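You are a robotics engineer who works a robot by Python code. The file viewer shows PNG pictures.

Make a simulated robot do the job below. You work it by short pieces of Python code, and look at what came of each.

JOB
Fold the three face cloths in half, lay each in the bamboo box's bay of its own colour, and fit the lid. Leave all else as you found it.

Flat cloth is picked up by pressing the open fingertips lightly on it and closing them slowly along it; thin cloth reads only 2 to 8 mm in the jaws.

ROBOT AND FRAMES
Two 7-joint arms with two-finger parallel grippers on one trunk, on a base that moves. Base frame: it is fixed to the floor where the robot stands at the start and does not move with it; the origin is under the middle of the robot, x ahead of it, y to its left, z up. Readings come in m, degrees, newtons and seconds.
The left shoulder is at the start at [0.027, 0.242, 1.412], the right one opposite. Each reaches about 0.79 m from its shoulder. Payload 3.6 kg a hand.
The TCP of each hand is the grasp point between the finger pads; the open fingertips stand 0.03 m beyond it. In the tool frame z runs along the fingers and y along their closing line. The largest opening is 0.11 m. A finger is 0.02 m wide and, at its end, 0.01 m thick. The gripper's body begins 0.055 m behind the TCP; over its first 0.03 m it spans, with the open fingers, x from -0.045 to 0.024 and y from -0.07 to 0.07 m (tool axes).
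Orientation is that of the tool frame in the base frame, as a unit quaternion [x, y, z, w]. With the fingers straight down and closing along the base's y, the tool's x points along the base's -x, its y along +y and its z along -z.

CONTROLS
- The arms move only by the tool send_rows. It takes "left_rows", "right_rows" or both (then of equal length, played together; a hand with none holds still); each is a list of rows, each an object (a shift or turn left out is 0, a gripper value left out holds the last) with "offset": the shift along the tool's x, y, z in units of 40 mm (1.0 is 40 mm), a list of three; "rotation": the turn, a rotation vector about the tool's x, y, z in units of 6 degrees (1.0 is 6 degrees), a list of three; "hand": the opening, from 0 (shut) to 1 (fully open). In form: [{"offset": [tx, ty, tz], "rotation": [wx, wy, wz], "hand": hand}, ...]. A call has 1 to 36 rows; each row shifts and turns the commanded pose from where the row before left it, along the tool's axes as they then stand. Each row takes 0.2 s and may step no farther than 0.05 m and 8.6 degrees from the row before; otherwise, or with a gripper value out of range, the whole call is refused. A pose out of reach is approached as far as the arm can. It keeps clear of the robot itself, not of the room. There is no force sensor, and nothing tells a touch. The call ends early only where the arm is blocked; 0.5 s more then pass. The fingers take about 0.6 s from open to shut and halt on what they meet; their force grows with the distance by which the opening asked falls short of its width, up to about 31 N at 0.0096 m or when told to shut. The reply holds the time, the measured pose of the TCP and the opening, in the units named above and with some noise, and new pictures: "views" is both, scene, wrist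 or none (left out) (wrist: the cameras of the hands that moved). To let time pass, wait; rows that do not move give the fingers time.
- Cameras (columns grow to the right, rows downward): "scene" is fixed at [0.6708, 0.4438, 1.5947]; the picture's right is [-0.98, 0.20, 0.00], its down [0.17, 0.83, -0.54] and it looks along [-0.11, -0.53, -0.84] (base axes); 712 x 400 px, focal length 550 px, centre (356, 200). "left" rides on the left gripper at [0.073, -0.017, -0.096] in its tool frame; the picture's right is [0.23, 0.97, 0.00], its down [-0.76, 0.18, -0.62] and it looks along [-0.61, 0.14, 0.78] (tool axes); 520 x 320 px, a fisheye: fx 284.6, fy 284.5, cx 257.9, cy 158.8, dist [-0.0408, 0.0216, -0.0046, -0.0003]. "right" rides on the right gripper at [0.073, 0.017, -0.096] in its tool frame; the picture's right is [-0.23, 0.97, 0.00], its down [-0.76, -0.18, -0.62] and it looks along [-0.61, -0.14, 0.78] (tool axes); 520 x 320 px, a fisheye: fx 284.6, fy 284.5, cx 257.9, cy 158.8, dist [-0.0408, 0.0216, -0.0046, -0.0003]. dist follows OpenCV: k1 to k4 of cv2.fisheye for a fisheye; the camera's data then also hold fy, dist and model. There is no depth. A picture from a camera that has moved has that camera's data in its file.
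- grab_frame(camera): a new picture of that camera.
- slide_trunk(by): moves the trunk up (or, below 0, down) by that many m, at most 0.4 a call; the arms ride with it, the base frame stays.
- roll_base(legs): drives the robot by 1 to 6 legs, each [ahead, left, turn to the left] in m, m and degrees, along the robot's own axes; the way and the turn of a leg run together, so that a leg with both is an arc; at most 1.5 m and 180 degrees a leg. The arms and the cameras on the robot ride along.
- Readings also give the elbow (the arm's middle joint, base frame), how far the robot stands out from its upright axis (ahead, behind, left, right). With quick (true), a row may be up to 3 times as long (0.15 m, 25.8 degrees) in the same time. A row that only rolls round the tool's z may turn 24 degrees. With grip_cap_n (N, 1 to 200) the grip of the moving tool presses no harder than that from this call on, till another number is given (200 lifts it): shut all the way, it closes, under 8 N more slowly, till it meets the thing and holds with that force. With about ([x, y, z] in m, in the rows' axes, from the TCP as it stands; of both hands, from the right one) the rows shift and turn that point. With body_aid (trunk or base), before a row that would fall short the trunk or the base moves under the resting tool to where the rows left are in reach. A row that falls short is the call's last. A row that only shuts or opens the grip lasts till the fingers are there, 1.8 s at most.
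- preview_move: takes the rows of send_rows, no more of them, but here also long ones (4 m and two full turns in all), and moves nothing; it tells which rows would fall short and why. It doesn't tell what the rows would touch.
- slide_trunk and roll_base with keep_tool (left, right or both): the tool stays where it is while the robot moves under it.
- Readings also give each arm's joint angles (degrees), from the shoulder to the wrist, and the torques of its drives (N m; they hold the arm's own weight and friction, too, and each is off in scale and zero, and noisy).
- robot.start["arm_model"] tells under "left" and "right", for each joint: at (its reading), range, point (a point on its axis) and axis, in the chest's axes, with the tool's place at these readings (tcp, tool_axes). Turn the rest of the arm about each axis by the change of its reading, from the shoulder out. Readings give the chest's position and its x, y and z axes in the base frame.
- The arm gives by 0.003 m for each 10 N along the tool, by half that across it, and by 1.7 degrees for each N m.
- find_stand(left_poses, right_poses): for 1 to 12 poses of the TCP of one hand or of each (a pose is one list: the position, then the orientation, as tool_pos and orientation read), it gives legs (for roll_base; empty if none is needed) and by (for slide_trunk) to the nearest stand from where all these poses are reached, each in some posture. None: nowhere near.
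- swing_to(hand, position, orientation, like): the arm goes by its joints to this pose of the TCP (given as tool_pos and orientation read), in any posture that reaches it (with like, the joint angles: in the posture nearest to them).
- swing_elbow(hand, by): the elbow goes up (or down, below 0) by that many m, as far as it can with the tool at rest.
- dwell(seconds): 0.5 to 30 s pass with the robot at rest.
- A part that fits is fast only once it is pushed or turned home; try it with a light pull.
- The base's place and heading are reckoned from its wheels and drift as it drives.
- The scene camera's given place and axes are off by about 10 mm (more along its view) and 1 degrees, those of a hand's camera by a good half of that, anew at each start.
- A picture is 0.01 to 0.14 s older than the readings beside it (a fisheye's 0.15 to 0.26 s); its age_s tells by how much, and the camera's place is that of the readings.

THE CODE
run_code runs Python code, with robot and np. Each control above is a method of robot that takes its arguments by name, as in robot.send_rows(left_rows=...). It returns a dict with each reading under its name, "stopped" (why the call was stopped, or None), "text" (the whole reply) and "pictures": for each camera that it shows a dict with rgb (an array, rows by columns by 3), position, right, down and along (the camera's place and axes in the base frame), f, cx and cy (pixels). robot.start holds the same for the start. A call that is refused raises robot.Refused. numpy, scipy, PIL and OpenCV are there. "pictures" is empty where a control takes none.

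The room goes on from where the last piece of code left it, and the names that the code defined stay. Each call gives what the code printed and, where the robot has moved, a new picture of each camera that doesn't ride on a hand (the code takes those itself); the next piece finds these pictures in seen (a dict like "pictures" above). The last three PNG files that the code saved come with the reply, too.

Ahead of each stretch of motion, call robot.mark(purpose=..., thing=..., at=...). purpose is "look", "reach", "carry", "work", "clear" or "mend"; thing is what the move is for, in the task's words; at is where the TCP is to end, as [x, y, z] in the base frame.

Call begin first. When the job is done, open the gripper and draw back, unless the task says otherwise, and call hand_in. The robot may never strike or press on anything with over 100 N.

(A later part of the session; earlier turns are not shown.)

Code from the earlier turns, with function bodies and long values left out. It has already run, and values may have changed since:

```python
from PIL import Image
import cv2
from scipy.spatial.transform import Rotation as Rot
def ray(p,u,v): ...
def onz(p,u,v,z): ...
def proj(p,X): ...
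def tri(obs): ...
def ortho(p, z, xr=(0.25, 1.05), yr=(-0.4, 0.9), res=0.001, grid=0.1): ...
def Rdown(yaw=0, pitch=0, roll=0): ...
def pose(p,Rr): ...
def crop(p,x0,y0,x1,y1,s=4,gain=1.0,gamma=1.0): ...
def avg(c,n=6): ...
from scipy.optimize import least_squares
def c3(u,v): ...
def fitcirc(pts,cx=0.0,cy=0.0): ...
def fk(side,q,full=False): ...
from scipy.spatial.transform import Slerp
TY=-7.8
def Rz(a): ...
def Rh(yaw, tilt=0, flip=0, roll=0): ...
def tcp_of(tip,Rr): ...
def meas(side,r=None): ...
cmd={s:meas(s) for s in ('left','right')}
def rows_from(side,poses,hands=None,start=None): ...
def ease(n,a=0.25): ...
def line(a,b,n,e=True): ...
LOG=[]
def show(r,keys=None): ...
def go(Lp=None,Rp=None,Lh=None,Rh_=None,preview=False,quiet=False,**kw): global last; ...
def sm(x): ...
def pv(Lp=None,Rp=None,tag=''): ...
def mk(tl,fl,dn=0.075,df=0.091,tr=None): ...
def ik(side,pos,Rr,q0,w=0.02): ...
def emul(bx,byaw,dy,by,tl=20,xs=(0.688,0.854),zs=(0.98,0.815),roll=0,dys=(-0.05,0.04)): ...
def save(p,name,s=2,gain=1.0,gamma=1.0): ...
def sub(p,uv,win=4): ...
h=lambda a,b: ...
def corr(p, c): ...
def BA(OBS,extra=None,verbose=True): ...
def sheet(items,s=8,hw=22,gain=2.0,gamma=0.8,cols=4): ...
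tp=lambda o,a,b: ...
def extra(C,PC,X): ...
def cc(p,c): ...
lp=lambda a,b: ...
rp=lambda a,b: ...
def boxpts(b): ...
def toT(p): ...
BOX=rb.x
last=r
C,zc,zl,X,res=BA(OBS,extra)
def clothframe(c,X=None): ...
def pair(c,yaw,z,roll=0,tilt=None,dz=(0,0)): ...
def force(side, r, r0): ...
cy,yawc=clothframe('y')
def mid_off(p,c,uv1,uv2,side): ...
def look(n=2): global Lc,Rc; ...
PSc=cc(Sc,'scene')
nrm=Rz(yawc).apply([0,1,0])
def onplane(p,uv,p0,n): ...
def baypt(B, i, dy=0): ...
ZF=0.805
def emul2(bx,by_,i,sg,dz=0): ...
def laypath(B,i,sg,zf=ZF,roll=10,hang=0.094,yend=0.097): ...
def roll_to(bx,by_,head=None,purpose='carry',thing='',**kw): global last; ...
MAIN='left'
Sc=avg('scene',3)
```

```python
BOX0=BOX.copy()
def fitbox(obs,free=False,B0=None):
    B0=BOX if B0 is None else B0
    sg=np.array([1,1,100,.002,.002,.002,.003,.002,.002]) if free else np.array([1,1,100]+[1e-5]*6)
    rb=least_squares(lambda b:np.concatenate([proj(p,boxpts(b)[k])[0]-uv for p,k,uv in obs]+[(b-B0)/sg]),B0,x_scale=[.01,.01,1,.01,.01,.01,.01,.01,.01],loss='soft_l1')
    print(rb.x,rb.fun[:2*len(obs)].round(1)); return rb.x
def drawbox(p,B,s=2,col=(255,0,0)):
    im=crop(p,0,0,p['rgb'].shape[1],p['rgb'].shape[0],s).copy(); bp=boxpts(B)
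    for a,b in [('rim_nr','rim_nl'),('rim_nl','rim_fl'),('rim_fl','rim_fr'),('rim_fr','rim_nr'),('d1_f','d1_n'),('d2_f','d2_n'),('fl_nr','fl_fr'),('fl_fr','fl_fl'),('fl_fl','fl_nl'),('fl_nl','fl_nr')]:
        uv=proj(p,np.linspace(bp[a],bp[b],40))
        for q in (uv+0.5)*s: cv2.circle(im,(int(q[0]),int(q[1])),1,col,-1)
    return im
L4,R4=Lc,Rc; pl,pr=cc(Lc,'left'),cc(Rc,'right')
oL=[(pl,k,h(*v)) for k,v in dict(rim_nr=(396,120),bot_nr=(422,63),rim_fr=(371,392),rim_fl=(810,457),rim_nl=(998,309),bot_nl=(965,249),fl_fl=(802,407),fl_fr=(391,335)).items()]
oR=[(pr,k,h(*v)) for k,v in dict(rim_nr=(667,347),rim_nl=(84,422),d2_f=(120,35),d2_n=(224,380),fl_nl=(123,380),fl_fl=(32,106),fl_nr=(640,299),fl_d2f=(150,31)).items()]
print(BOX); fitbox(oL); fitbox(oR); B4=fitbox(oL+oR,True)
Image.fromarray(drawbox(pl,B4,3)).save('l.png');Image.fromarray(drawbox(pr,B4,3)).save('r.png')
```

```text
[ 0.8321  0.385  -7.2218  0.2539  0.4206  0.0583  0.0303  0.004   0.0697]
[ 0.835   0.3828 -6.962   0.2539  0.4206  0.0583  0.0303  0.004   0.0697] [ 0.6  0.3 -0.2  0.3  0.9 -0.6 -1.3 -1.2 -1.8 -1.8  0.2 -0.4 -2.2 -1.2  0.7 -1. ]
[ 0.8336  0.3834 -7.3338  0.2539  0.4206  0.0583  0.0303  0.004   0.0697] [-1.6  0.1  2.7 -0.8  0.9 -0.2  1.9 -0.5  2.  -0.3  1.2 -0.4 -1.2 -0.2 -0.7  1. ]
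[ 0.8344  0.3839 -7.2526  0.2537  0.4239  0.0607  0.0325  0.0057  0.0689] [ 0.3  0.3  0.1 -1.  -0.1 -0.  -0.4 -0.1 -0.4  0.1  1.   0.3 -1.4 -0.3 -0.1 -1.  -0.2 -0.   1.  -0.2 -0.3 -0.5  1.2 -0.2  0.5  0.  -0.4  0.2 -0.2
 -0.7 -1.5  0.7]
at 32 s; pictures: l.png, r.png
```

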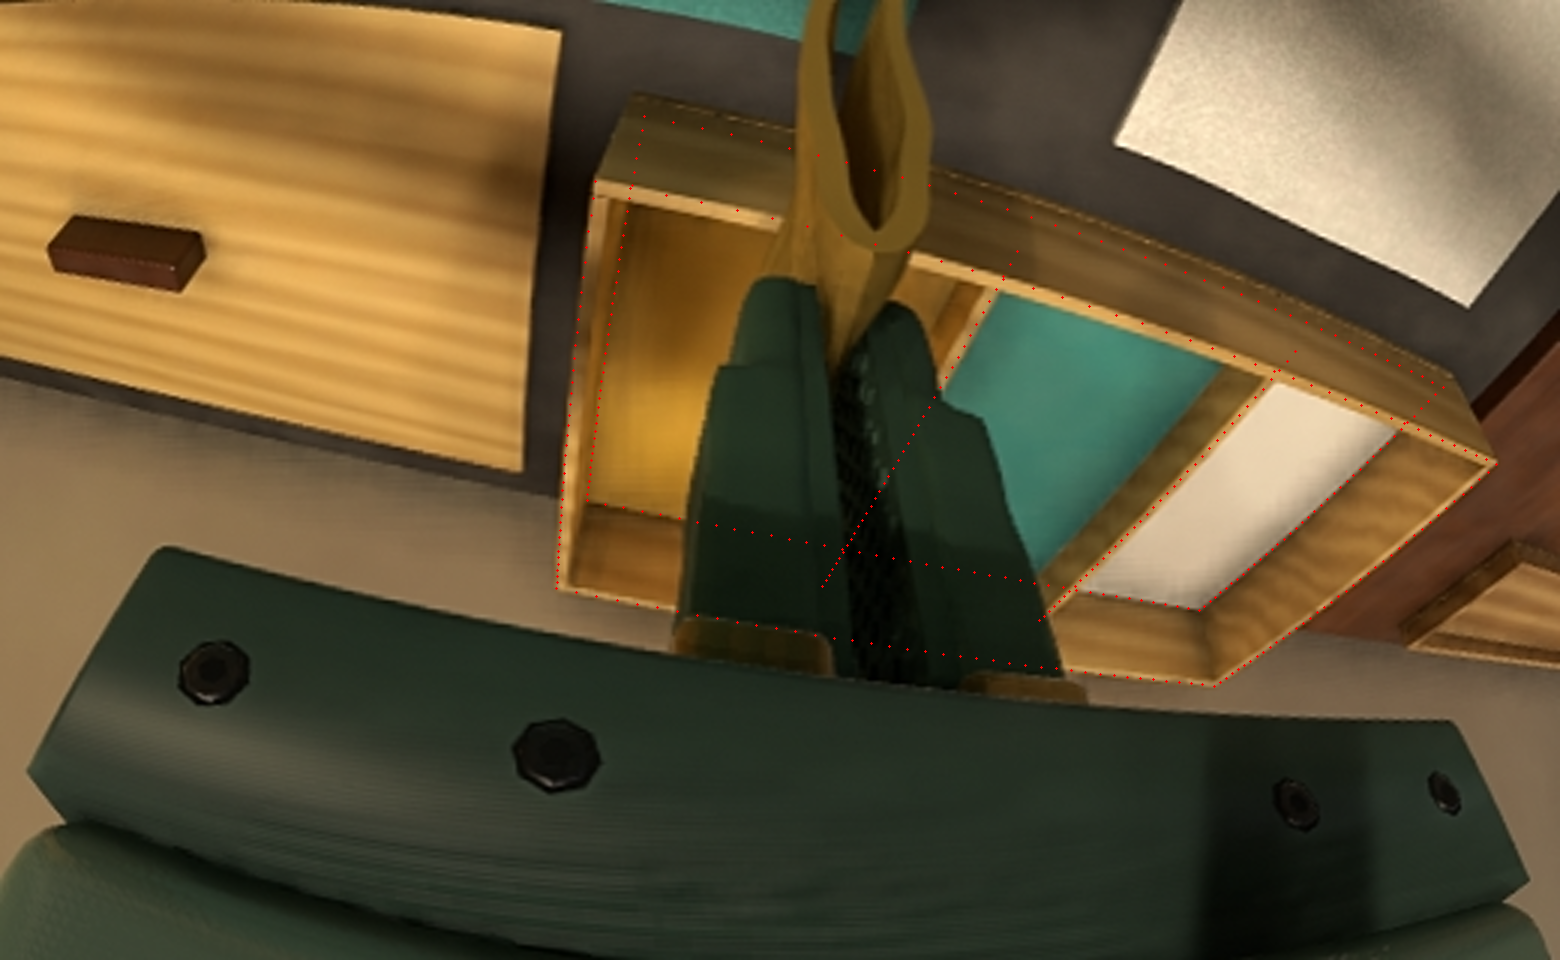

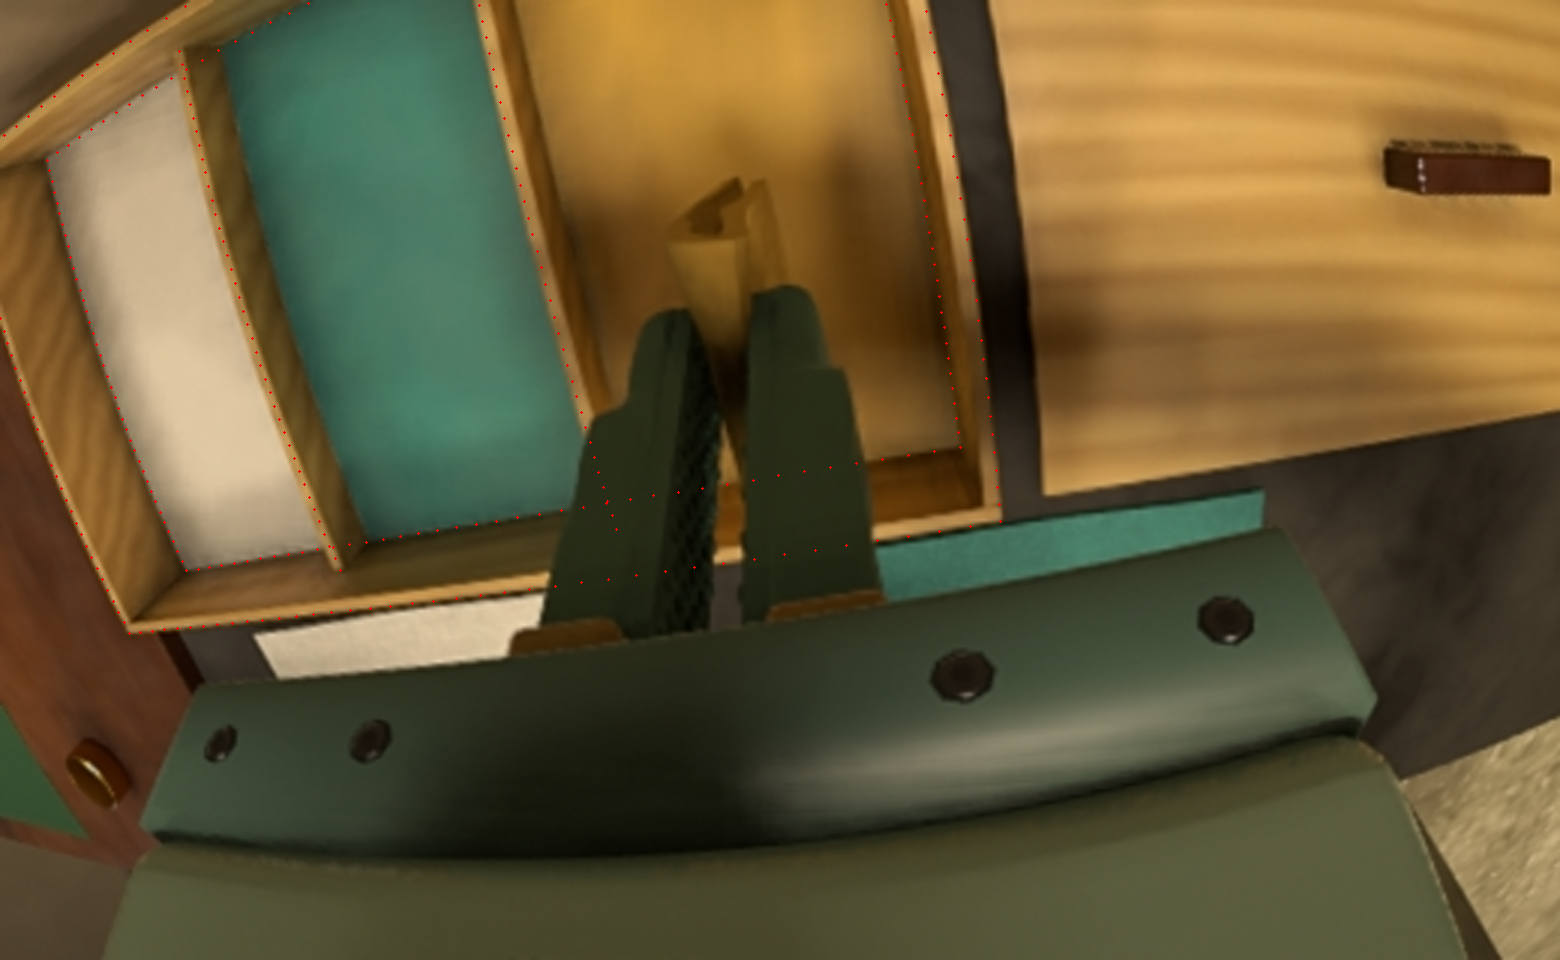

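```python
BOX=B4.copy(); ZF=0.8065
for s_ in cmd: cmd[s_]=(cmd[s_][0]+[0.0007,0.0007,0.0003],cmd[s_][1])
def baypt(B,i,dy=0,dx=-0.002):
    return np.array(B[:2])+Rz(B[2]).apply([dx,i*0.139+dy,0])[:2]
def curve(start,ends,n,wts):
    # position moves by separate smooth steps in the plane and in height
    s=np.arange(1,n+1)/n; out=[]
    sl=Slerp([0,1],Rot.concatenate([start[1],ends[1]]))
    (a0,a1),(b0,b1)=wts
    for x in s:
        f=sm((x-a0)/(a1-a0)); g=sm((x-b0)/(b1-b0))
        out.append((start[0]+(ends[0]-start[0])*np.array([f,f,g]),sl(f)))
    return out
a,b=pair(baypt(BOX,-1,0.014-0.067),BOX[2],ZF+0.108)
n=14
Lp=curve(cmd['left'],a,n,((0,0.68),(0.55,1))); Rp=curve(cmd['right'],b,n,((0,0.68),(0.55,1)))
r=go(Lp,Rp,preview=True)
if 'every row' in r['text']:
    robot.mark(purpose='carry',thing='yellow face cloth',at=[float(x) for x in a[0]])
    r=go(Lp,Rp); look()
```

```text
every row is in reach
left tcp [0.7232 0.2054 0.943 ] tip [0.7308 0.2045 0.914 ] err mm [ 0.1  0.9 -0.5] deg [0.1 0.1 0.3] w 0.0052 elbow [0.5967, 0.4891, 1.1079] 
   q [94.5, -13.7, -83.6, 67.1, 102.6, -110.1, 108.0] tq [13.7, -1.62, 6.36, 0.04, -0.13, -0.08, 0.07]
right tcp [0.8854 0.1844 0.9419] tip [0.8931 0.1834 0.9129] err mm [-0.4  0.6 -1.6] deg [ 0.  0. -0.] w 0.0081 elbow [0.5987, 0.027, 1.0903] 
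   q [89.4, 19.7, -69.4, 63.4, 96.5, -108.5, -98.6] tq [19.92, -0.47, 4.35, 2.23, -0.31, 0.14, -0.01]
stopped None clock 35.1 base [0.2146, 0.3501, 0.0] chest [0.2823, 0.3492, 1.1423] [0.9815, -0.0009, -0.1914] out [0.738, 0.313, 0.306, 0.398]
at 35 s; pictures: scene, l.png, r.png
```

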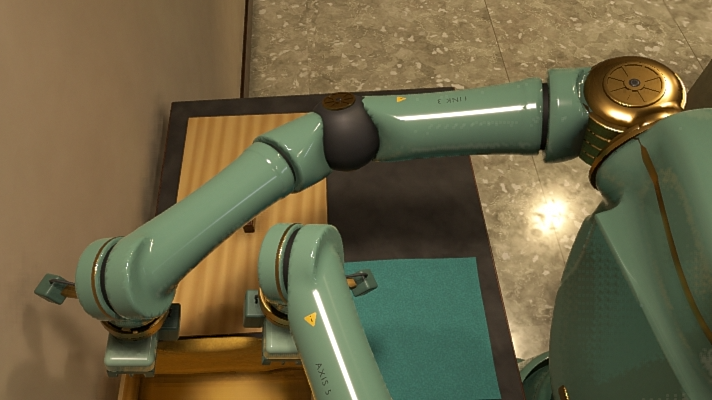

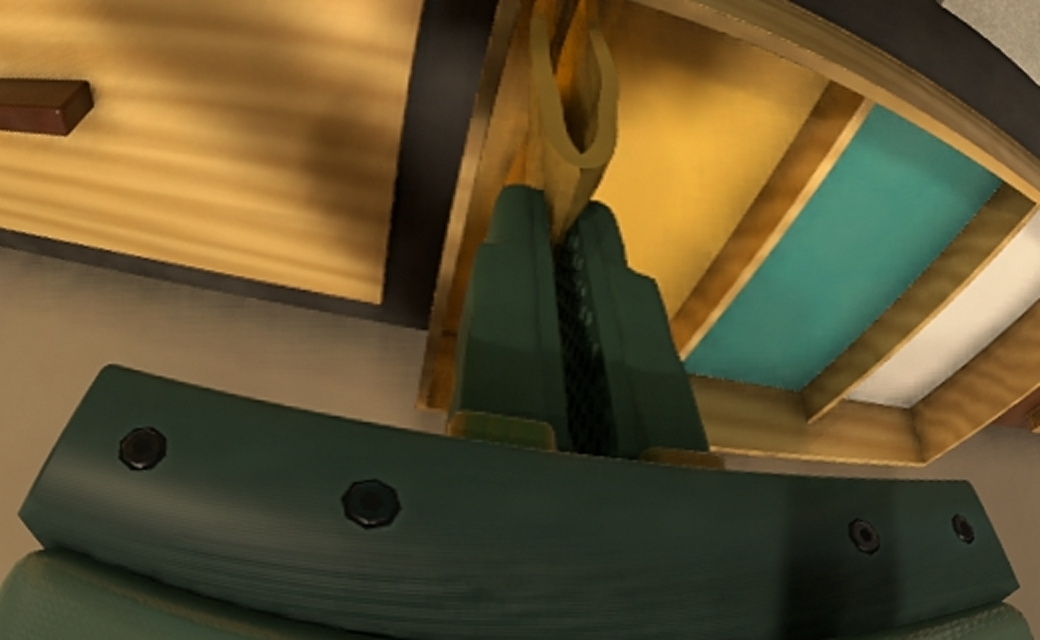

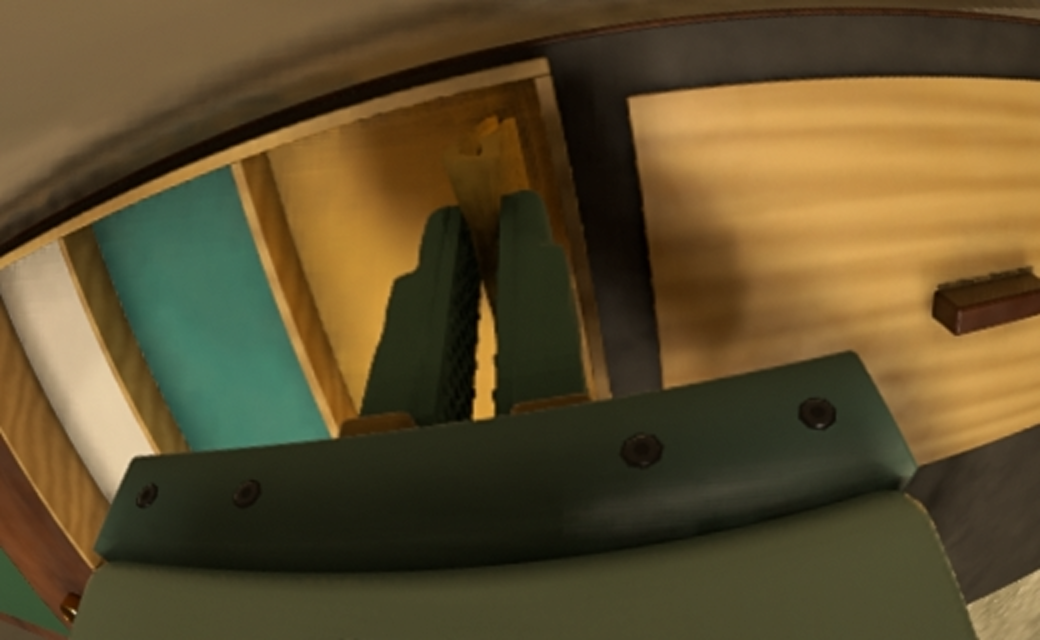

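```python
def inbox(Q,B=None):
    B=BOX if B is None else B
    return Rz(-B[2]).apply(np.array(Q)-[B[0],B[1],0])
pr=cc(Rc,'right'); print('far bottom corners',inbox(onz(pr,*h(492,118),0.822)),inbox(onz(pr,*h(513,119),0.822)),'rim fr',inbox(onz(pr,*h(547,58),0.8617)))
def laypath(B,i,sg,zf=None,roll=10,hang=0.094,yend=0.098):
    zf=ZF if zf is None else zf
    key=np.array([(0.014,0.100),(0.016,0.093),(0.021,0.087),(0.028,0.081),(0.036,0.075),(0.045,0.068),(0.054,0.060),(0.063,0.051),(0.072,0.042),(0.080,0.033),(0.087,0.026),(0.092,0.020),(0.096,0.016),(0.098,0.015)])
    key[:,1]+=(hang-0.094)*np.linspace(1,0,len(key)); key[:,0]+=(yend-0.098)*np.linspace(0,1,len(key))
    out=[]
    for k,(y_,z_) in enumerate(key):
        out.append(pair(baypt(B,i,sg*(y_-0.067)),B[2],zf+z_,-sg*roll*sm((k+0.5)/len(key)*1.1) if k else 0))
    return [o[0] for o in out],[o[1] for o in out]
Lp,Rp=laypath(BOX,-1,1)
r=go(Lp,Rp,preview=True)
if 'every row' in r['text']:
    robot.mark(purpose='carry',thing='yellow face cloth',at=[float(x) for x in Lp[-1][0]])
    r=go(Lp,Rp); look(3)
    save(Lc,'l.png',3,1.3,0.8);save(Rc,'r.png',3,1.3,0.8)
```

```text
far bottom corners [ 0.1079 -0.1861  0.822 ] [ 0.1056 -0.1944  0.822 ] rim fr [ 0.1267 -0.2131  0.8617]
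every row is in reach
left tcp [0.7335 0.2934 0.849 ] tip [0.7403 0.2875 0.8204] err mm [-0.9  0.5 -1. ] deg [0.2 0.5 0.2] w 0.0052 elbow [0.5961, 0.6056, 1.0322] 
   q [79.8, 7.7, -83.3, 85.3, 86.3, -92.6, 98.9] tq [13.27, -2.24, 6.69, 1.39, 0.01, 0.19, -0.03]
right tcp [0.8962 0.2733 0.8506] tip [0.9034 0.2675 0.8221] err mm [-0.9  1.1  0.6] deg [ 0.4 -0.3  0.1] w 0.008 elbow [0.5986, 0.1732, 1.0694] 
   q [86.2, -7.2, -76.2, 27.2, 80.7, -94.6, -109.2] tq [20.23, -1.71, 2.26, 1.88, -0.55, -0.16, 0.03]
stopped None clock 39.1 base [0.2146, 0.3501, 0.0] chest [0.2813, 0.3495, 1.1452] [0.9823, -0.001, -0.1875] out [0.751, 0.313, 0.315, 0.301]
at 39 s; pictures: scene, l.png, r.png
```

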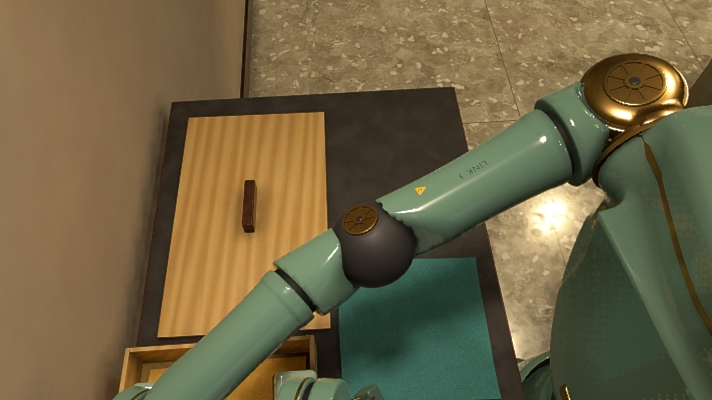

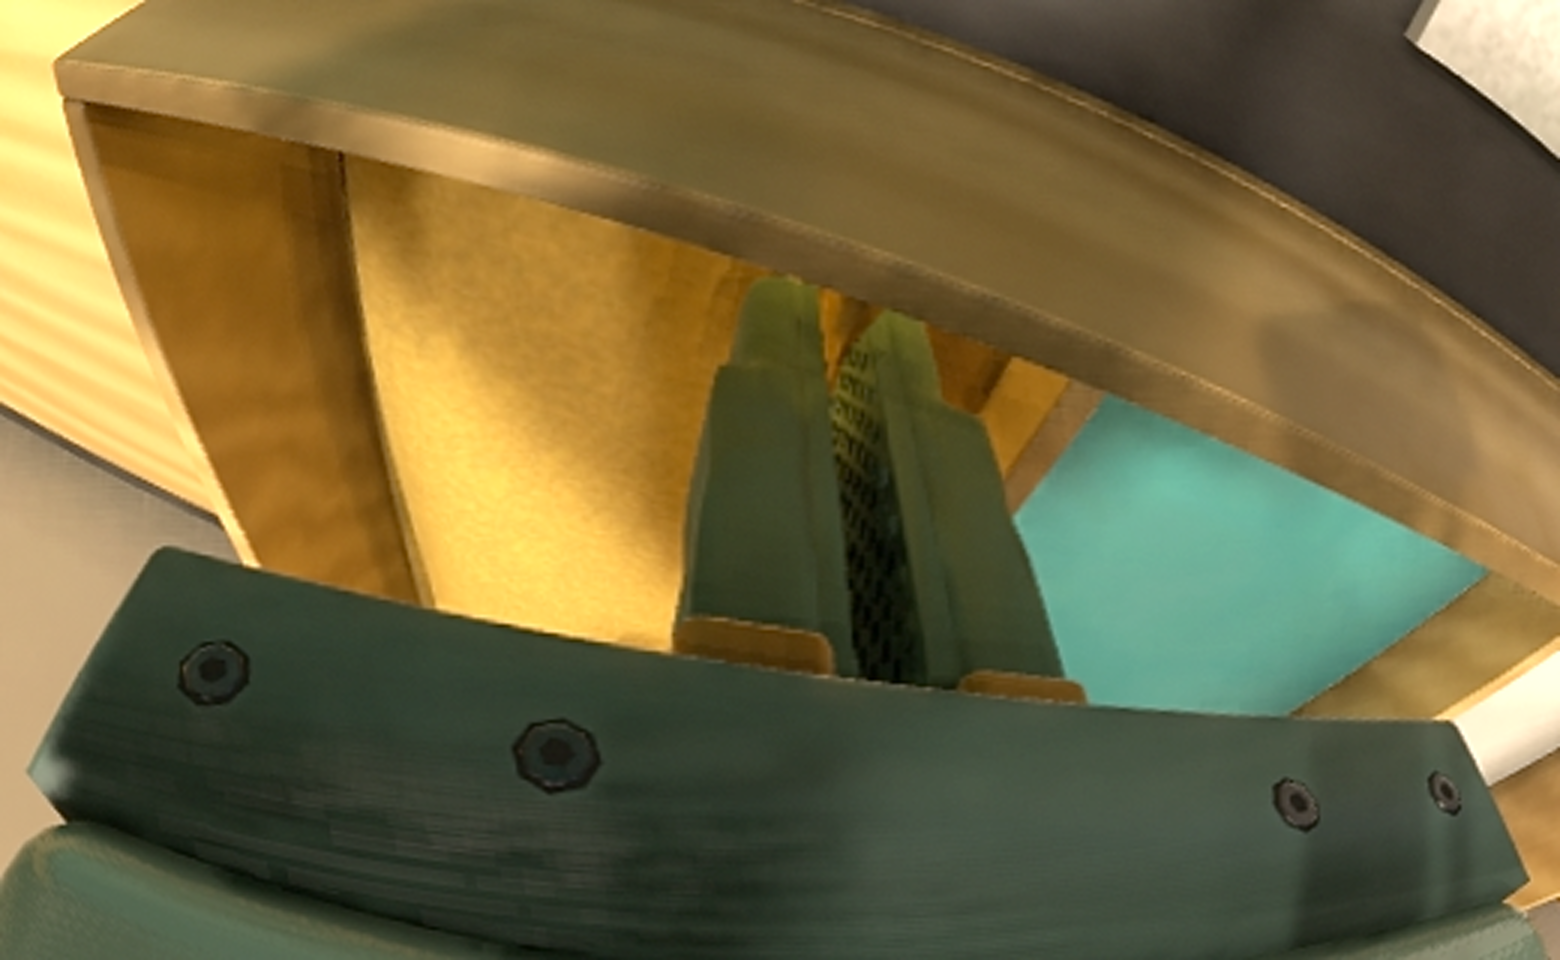

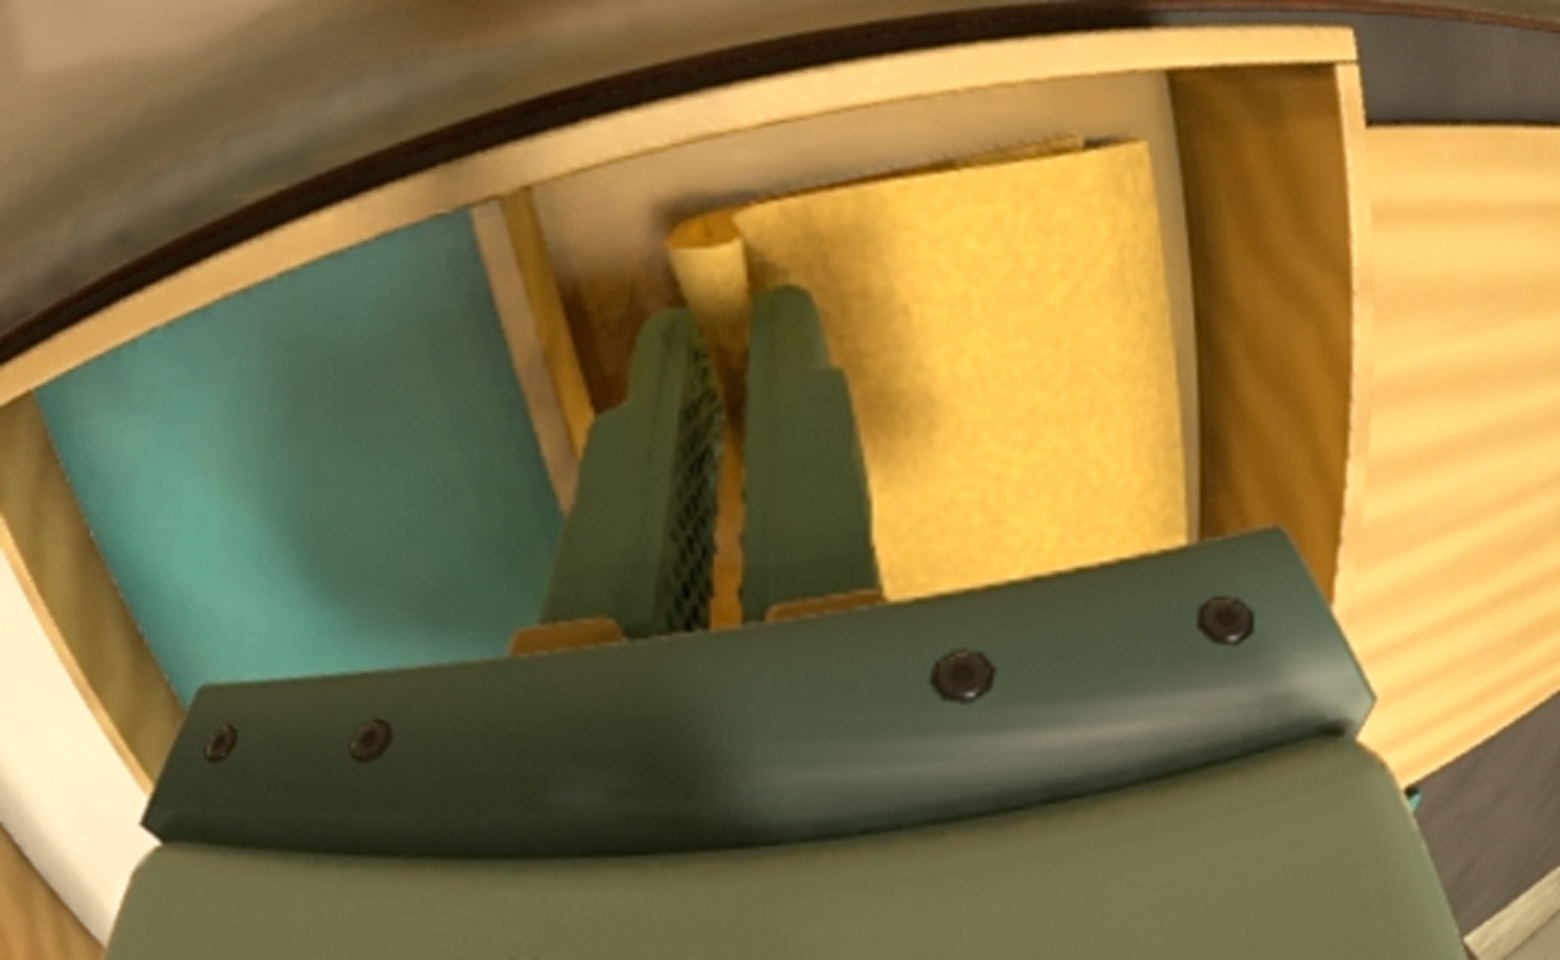

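```python
h3=lambda a,b:(a/3-1/3,b/3-1/3)
pr=cc(Rc,'right'); pl=cc(Lc,'left')
print('top corner',inbox(onz(pr,*h3(1146,142),ZF+0.006)),'bottom corner',inbox(onz(pr,*h3(1082,136),ZF+0.004)),'top edge mid',inbox(onz(pr,*h3(1186,530),ZF+0.005)))
print('wall foot',inbox(onz(pr,*h3(1168,75),ZF)),inbox(onz(pr,*h3(1198,530),ZF)),'divider foot',inbox(onz(pr,*h3(530,190),ZF)))
print('left cam top edge',inbox(onz(pl,*h3(346,160),ZF+0.005)),inbox(onz(pl,*h3(436,605),ZF+0.005)))
Image.fromarray(crop(Rc,200,20,420,130,7,1.4,0.9)).save('a.png')
```

```text
top corner [ 0.1059 -0.1949  0.8125] bottom corner [ 0.1086 -0.1812  0.8105] top edge mid [ 0.0148 -0.1994  0.8115]
wall foot [ 0.1194 -0.2067  0.8065] [ 0.0103 -0.2062  0.8065] divider foot [ 0.1199 -0.0747  0.8065]
left cam top edge [-0.0824 -0.1987  0.8115] [ 0.0863 -0.1945  0.8115]
at 39 s; pictures: a.png
```

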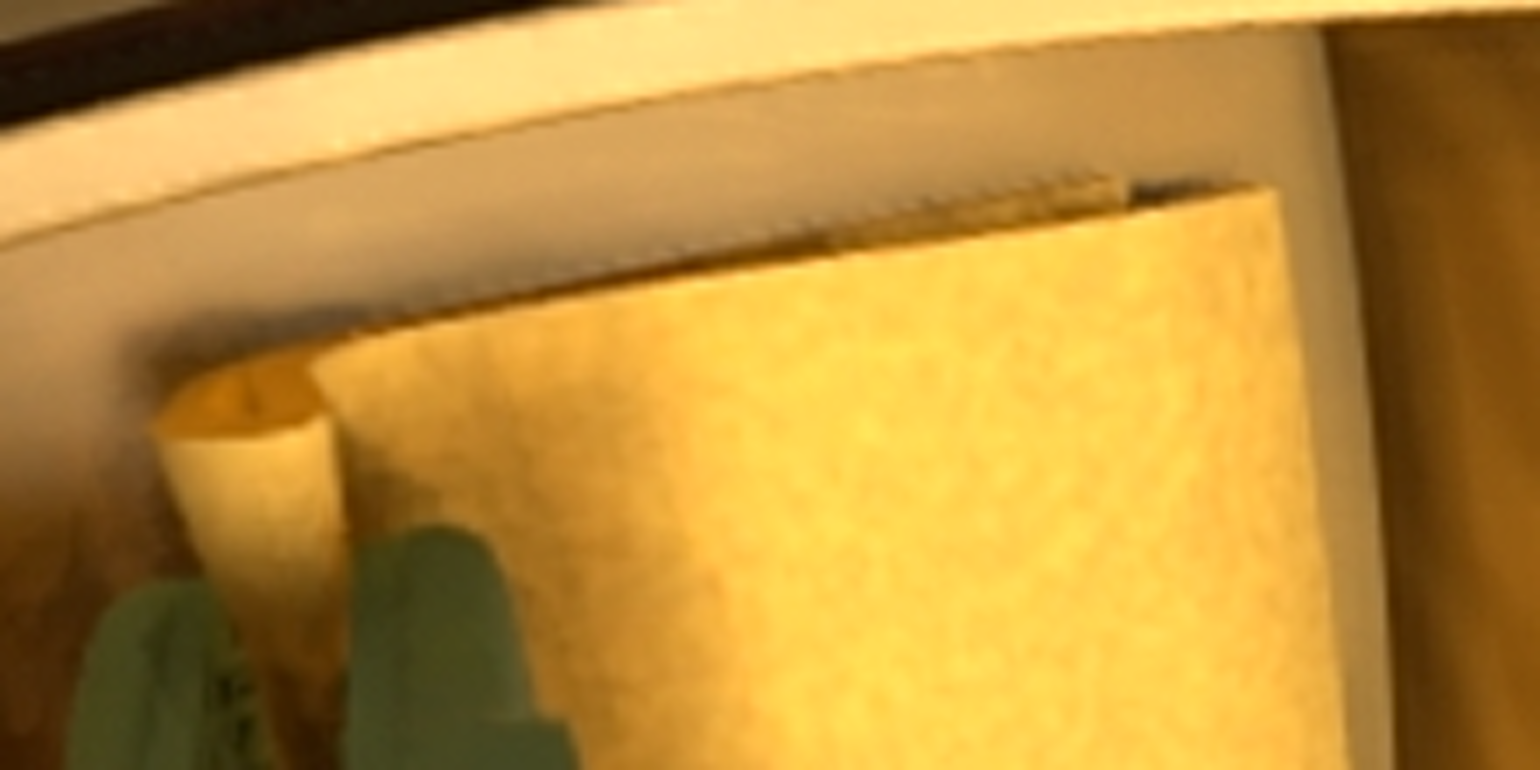

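```python
def release(B,i,sg,zend=0.945,roll=10,yend=0.098):
    Lp=[cmd['left']];Rp=[cmd['right']];hs=[0.2]
    for y_,z_,ro,hh in [(yend+0.001,0.019,roll,0.2),(yend+0.003,0.028,roll,0.2),(yend+0.005,0.042,roll*0.9,0.2),(yend+0.006,0.062,roll*0.7,0.22),(yend+0.002,0.088,roll*0.45,0.3),(yend-0.008,0.115,roll*0.2,0.38),(yend-0.02,0.134,0,0.45),(yend-0.028,0.142,0,0.455)]:
        a,b=pair(baypt(B,i,sg*(y_-0.067),-0.002-0.03*sm((z_-0.06)/0.085)),B[2],ZF+z_,-sg*ro); Lp.append(a);Rp.append(b);hs.append(hh)
    return Lp,Rp,hs
Lp,Rp,hs=release(BOX,-1,1)
r=go(Lp,Rp,preview=True)
if 'every row' in r['text']:
    robot.mark(purpose='clear',thing='yellow face cloth',at=[float(x) for x in Lp[-1][0]])
    r=go(Lp,Rp,hs,hs); look(3)
    save(Lc,'l.png',3,1.2,0.85);save(Rc,'r.png',3,1.2,0.85)
```

```text
every row is in reach
left tcp [0.6994 0.2648 0.9775] tip [0.7071 0.2638 0.9485] err mm [-1.2  0.9  0. ] deg [0.  0.  0.2] w 0.0505 elbow [0.6101, 0.5559, 1.139] 
   q [100.1, -0.9, -85.4, 87.1, 111.1, -112.6, 116.9] tq [13.3, -0.9, 7.21, -0.87, -0.16, -0.07, 0.05]
right tcp [0.8631 0.2435 0.9773] tip [0.8708 0.2425 0.9483] err mm [-0.2  0.3 -0.2] deg [0.  0.  0.1] w 0.0501 elbow [0.6059, 0.0555, 1.1027] 
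   q [91.9, 14.4, -69.2, 66.8, 100.7, -116.1, -87.2] tq [19.65, -1.18, 4.74, 1.99, -0.35, 0.02, -0.05]
stopped None clock 42.6 base [0.2146, 0.3501, 0.0] chest [0.2815, 0.3487, 1.1445] [0.982, -0.001, -0.1888] out [0.716, 0.313, 0.296, 0.37]
at 43 s; pictures: scene, l.png, r.png
```

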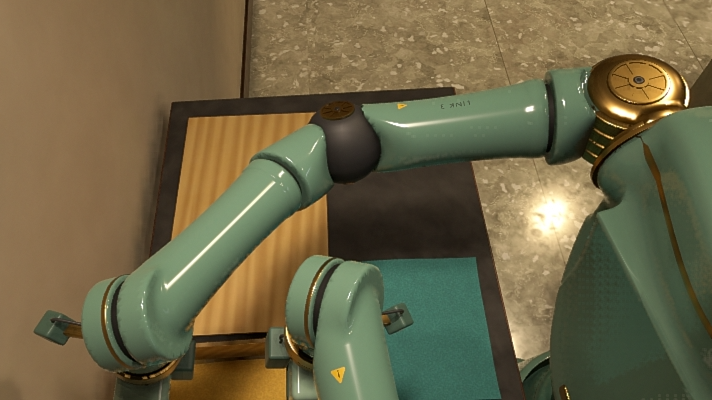

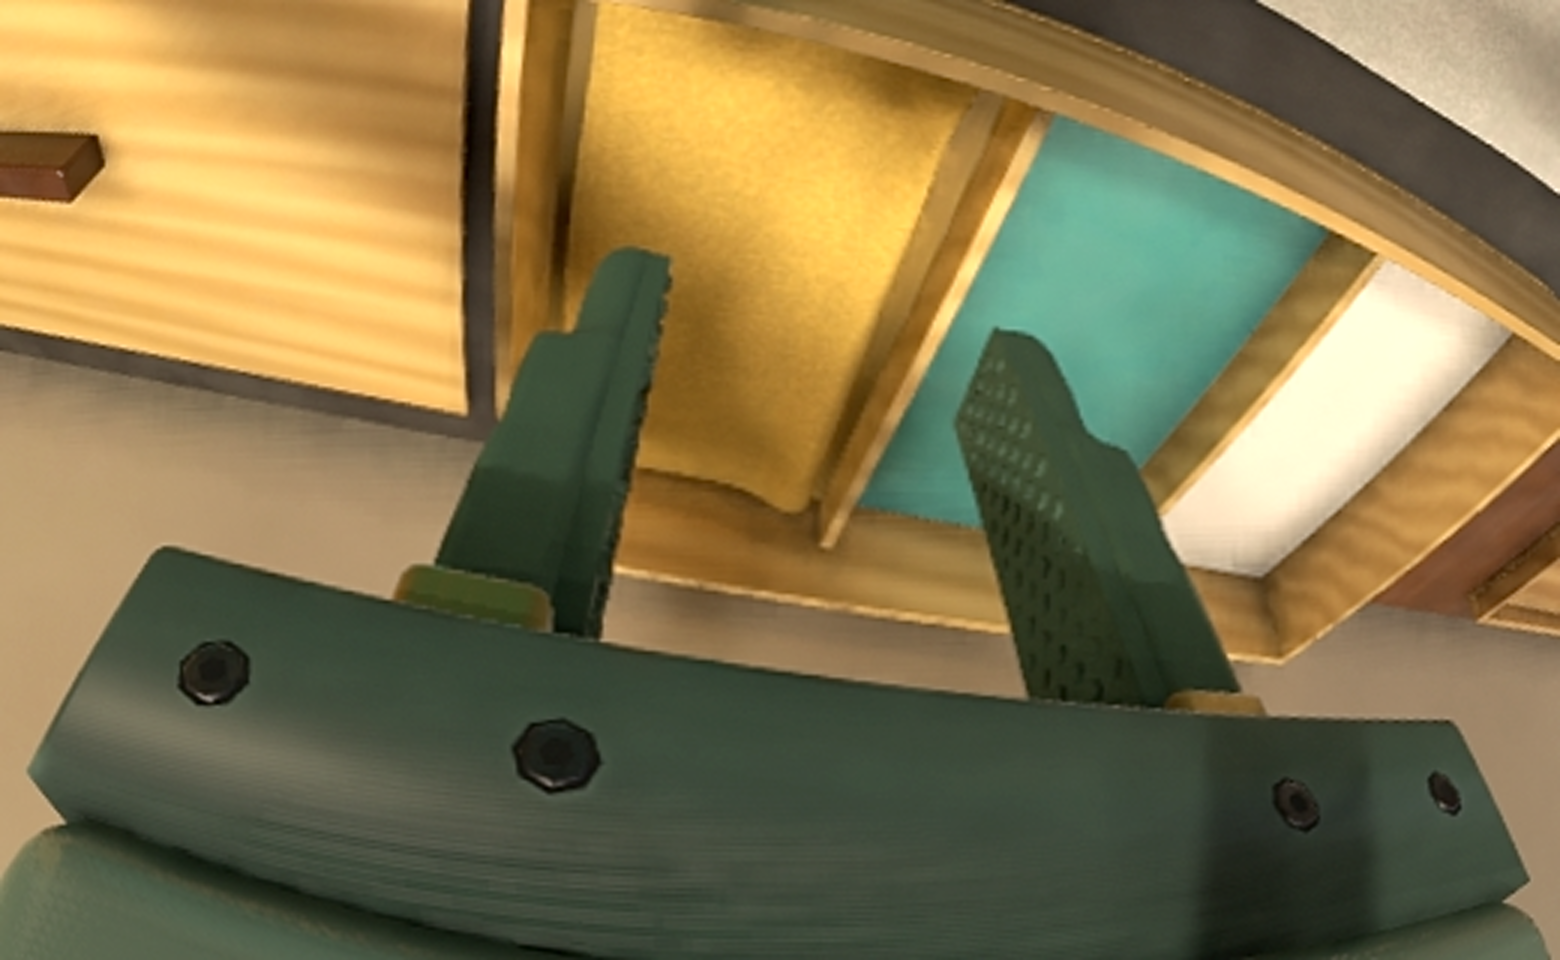

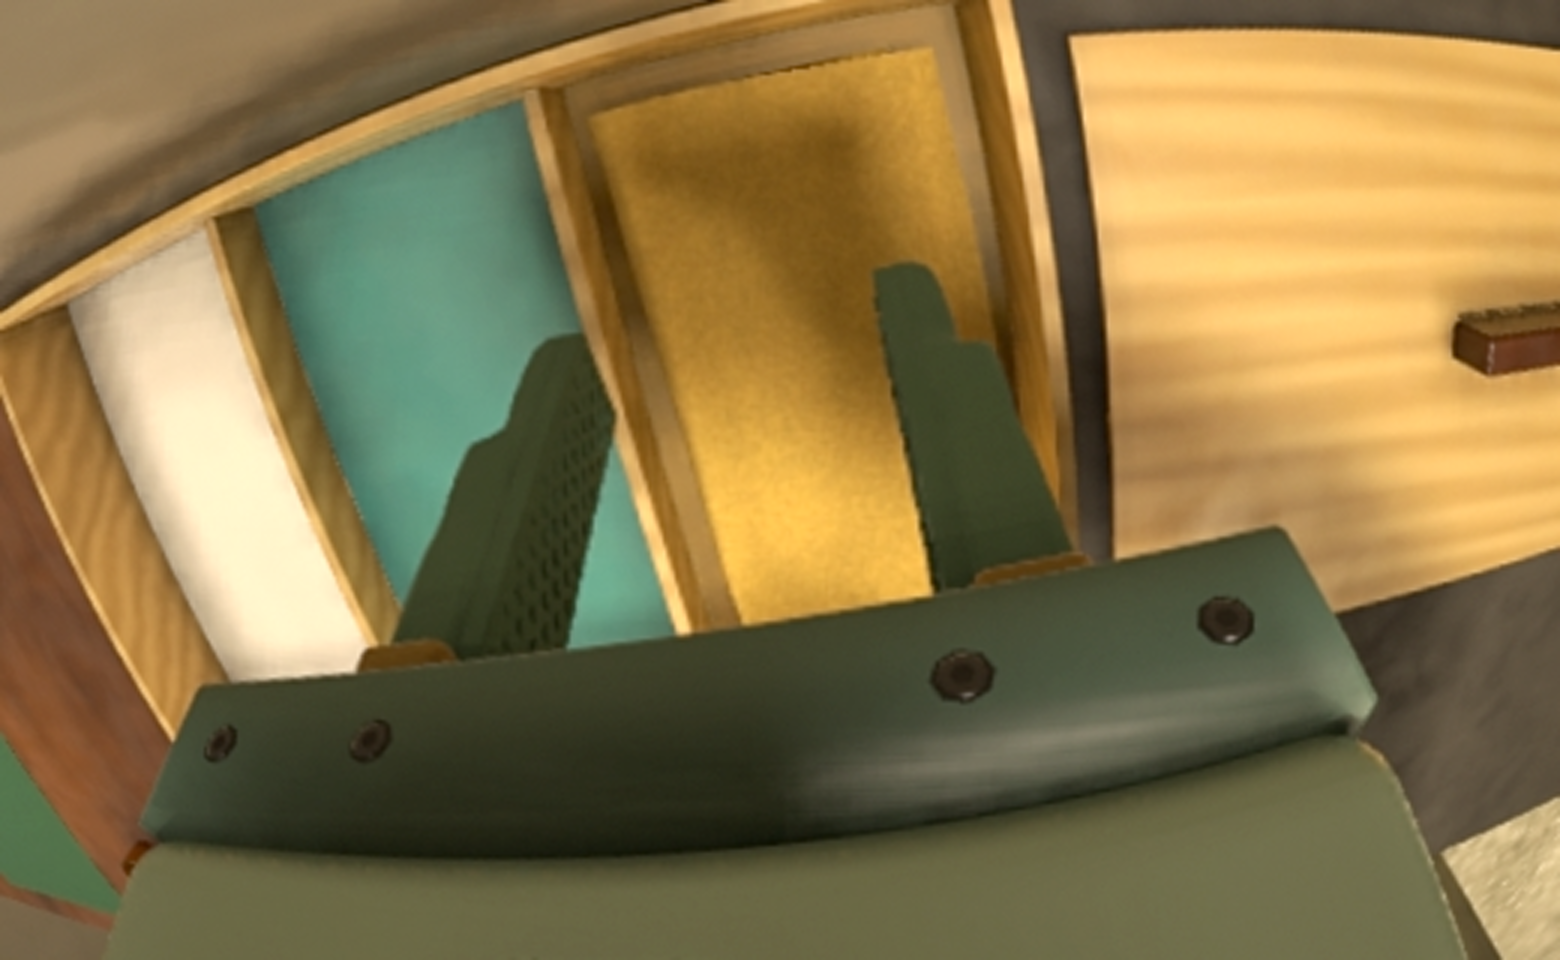

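```python
L5,R5=Lc,Rc
r=roll_to(0.035,0.285,purpose='reach',thing='teal face cloth')
look(4); Sc=avg('scene',3)
```

```text
left tcp [0.5612 0.1927 0.9772] tip [0.5688 0.1918 0.9482] err mm [ 4.4  4.7 -0.3] deg [0.  0.3 0.2] w 0.0505 elbow [0.4744, 0.481, 1.1367] 
   q [100.1, -0.9, -85.4, 86.9, 111.2, -112.5, 116.8] tq [13.33, -0.65, 7.24, -1.12, -0.05, -0.1, 0.0]
right tcp [0.7235 0.1719 0.9766] tip [0.7312 0.1709 0.9476] err mm [ 4.   4.6 -0.9] deg [0.  0.  0.1] w 0.0501 elbow [0.4679, -0.0179, 1.1038] 
   q [91.9, 14.4, -69.2, 66.8, 100.7, -116.1, -87.2] tq [19.82, -0.85, 4.58, 1.73, -0.18, -0.11, 0.01]
stopped None clock 44.6 base [0.0708, 0.2742, -0.0] chest [0.1416, 0.2777, 1.1453] [0.9819, -0.0009, -0.1892] out [0.716, 0.299, 0.296, 0.37]
base in table frame [0.0329 0.2813]
at 45 s; pictures: scene, l.png, r.png
```

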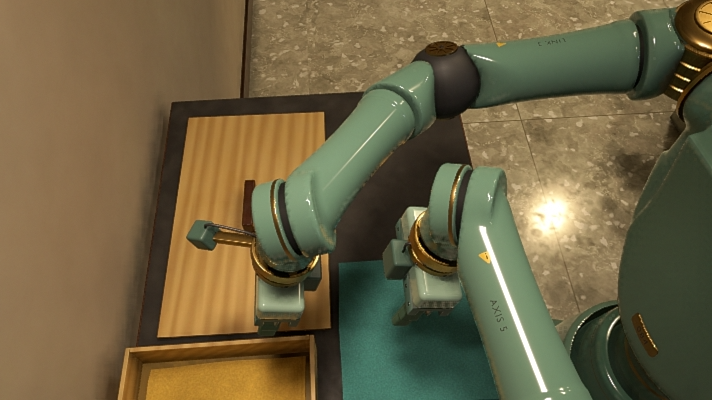

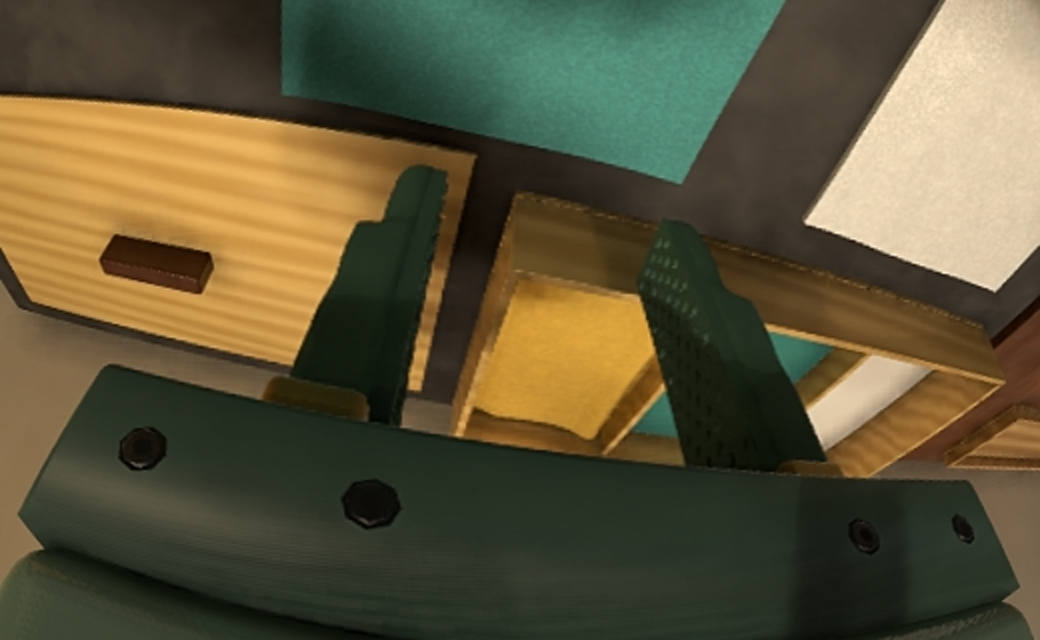

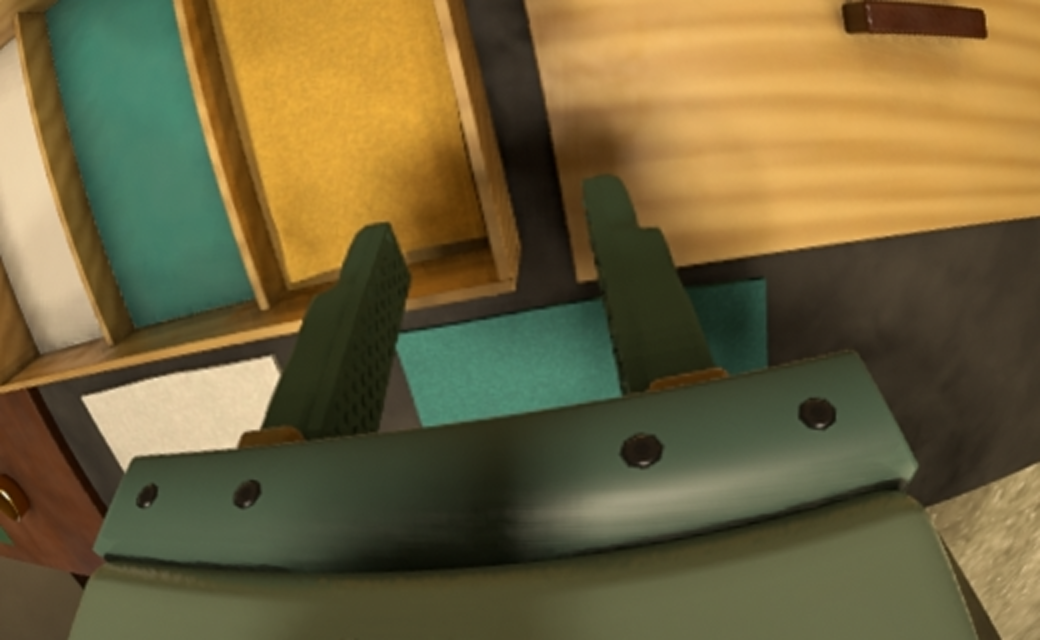

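```python
def resync():
    e=np.mean([meas(s_)[0]-cmd[s_][0] for s_ in cmd],0); e[2]*=0.3
    yaw=np.mean([np.degrees((meas(s_)[1]*cmd[s_][1].inv()).as_rotvec())[2] for s_ in cmd])
    for s_ in cmd: cmd[s_]=(cmd[s_][0]+e,cmd[s_][1])
    print('resync',e*1000,'yaw err',yaw)
resync()
def locate(obs):
    # obs: (picture, feature, uv); fits shift and turn of the first map
    piv=np.array([0.6,0.3,0])
    T=lambda t,Q:Rz(t[2]).apply(Q-piv)+piv+[t[0],t[1],0]
    r=least_squares(lambda t:np.concatenate([proj(p,T(t,X[k]))[0]-uv for p,k,uv in obs]),[0,0,0],x_scale=[.01,.01,1],loss='soft_l1')
    print('drift',r.x,r.fun.round(1)); return {k:T(r.x,v) for k,v in X.items()}
def ob(p,d): return [(p,k,sub(p,h(*uv))) for k,uv in d.items()]
pl,pr=cc(Lc,'left'),cc(Rc,'right')
oL=ob(pl,dict(tfr=(282,94),tfl=(682,184),wfr=(805,221),wfl=(996,292),lnl=(476,155)))
oR=ob(pr,dict(tfr=(767,279),wfr=(274,355),wfl=(82,396),lnl=(578,282)))
locate(oL);locate(oR);Xn=locate(oL+oR)
ct,yawt=clothframe('t',Xn); print(ct,yawt)
OFF=0.006
def pinchpt(c,yaw,sg): return c+Rz(yaw).apply([0,-sg*OFF,0])[:2]
ctp=pinchpt(ct,yawt,1)
a,b=pair(ctp,yawt,0.825)
n=12
Lp=curve(cmd['left'],a,n,((0,0.75),(0.3,1))); Rp=curve(cmd['right'],b,n,((0,0.75),(0.3,1)))
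r=go(Lp,Rp,preview=True)
for p_,R_ in Rp: print(toT(p_),p_[2]-0.03)
```

```text
resync [ 4.2436  4.6781 -0.1733] yaw err 0.14341751785004664
drift [ 0.002  -0.0045 -0.0781] [-0.1 -0.6  0.5  0.1  0.1  0.   0.4  0.2 -0.9  0.9]
drift [ 0.0009 -0.0044 -0.0606] [ 0.5 -0.  -0.5  0.3 -0.6  0.2  0.1 -0.1]
drift [ 0.0014 -0.0044 -0.0908] [-0.1 -1.   0.7 -0.3  0.3 -0.3  0.5 -0.  -0.8  0.4  0.5 -0.3 -0.7 -0.1 -0.8 -0.1  0.  -0.4]
[0.533  0.1862] -8.682630360234466
every row is in reach
[0.6898 0.2679] 0.9473044423520705
[0.6794 0.2662] 0.9473044423520705
[0.6644 0.2637] 0.9473044423520705
[0.6467 0.2607] 0.9464921189829562
[0.6279 0.2575] 0.9381691336436706
[0.6102 0.2546] 0.922854840619385
[0.5952 0.252 ] 0.9030461355118853
[0.5848 0.2503] 0.881239913922957
[0.5809 0.2497] 0.8599330714543858
[0.5809 0.2497] 0.8416225037079574
[0.5809 0.2497] 0.8288051062854576
[0.5809 0.2497] 0.823977774788672
at 45 s; pictures: scene
```

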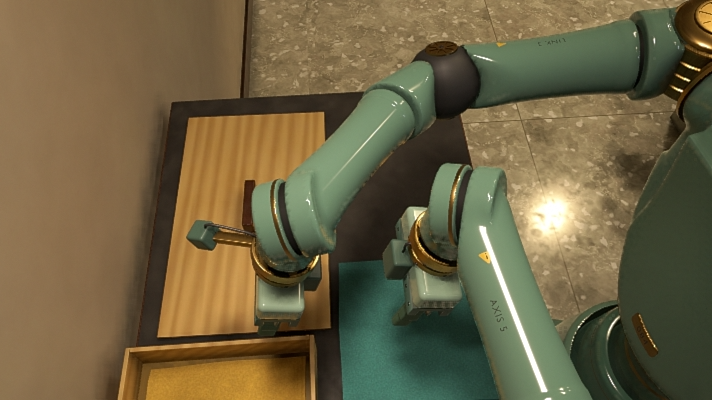

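```python
a,b=pair(ctp,yawt,0.8037)
n=15
Lp=curve(cmd['left'],a,n,((0,0.62),(0.22,1))); Rp=curve(cmd['right'],b,n,((0,0.62),(0.22,1)))
robot.mark(purpose='reach',thing='teal face cloth',at=[float(x) for x in a[0]])
r=go(Lp,Rp); look(3)
def fz(side,r,ref):
    return force(side,r,ref)
```

```text
left tcp [0.4454 0.1922 0.8343] tip [0.4528 0.1911 0.8053] err mm [-1.9 -1.1  1.6] deg [-0.   0.5  0.2] w 0.0505 elbow [0.4603, 0.4818, 1.059] 
   q [86.8, -1.8, -101.0, 104.0, 91.9, -104.0, 133.6] tq [9.96, -1.58, 5.8, 0.32, -0.02, 0.02, 0.06]
right tcp [0.6079 0.1689 0.8341] tip [0.6157 0.1678 0.8052] err mm [-1.5  0.4  1.4] deg [ 0.2 -0.2  0. ] w 0.0501 elbow [0.4236, -0.0807, 1.016] 
   q [74.6, 26.9, -77.8, 97.5, 86.6, -107.8, -69.5] tq [13.71, 0.34, 4.25, 2.87, 0.31, 0.27, -0.01]
stopped None clock 47.8 base [0.0709, 0.2743, -0.0] chest [0.1408, 0.2777, 1.1431] [0.982, -0.0009, -0.1891] out [0.6, 0.299, 0.297, 0.424]
at 48 s; pictures: scene, l.png, r.png
```

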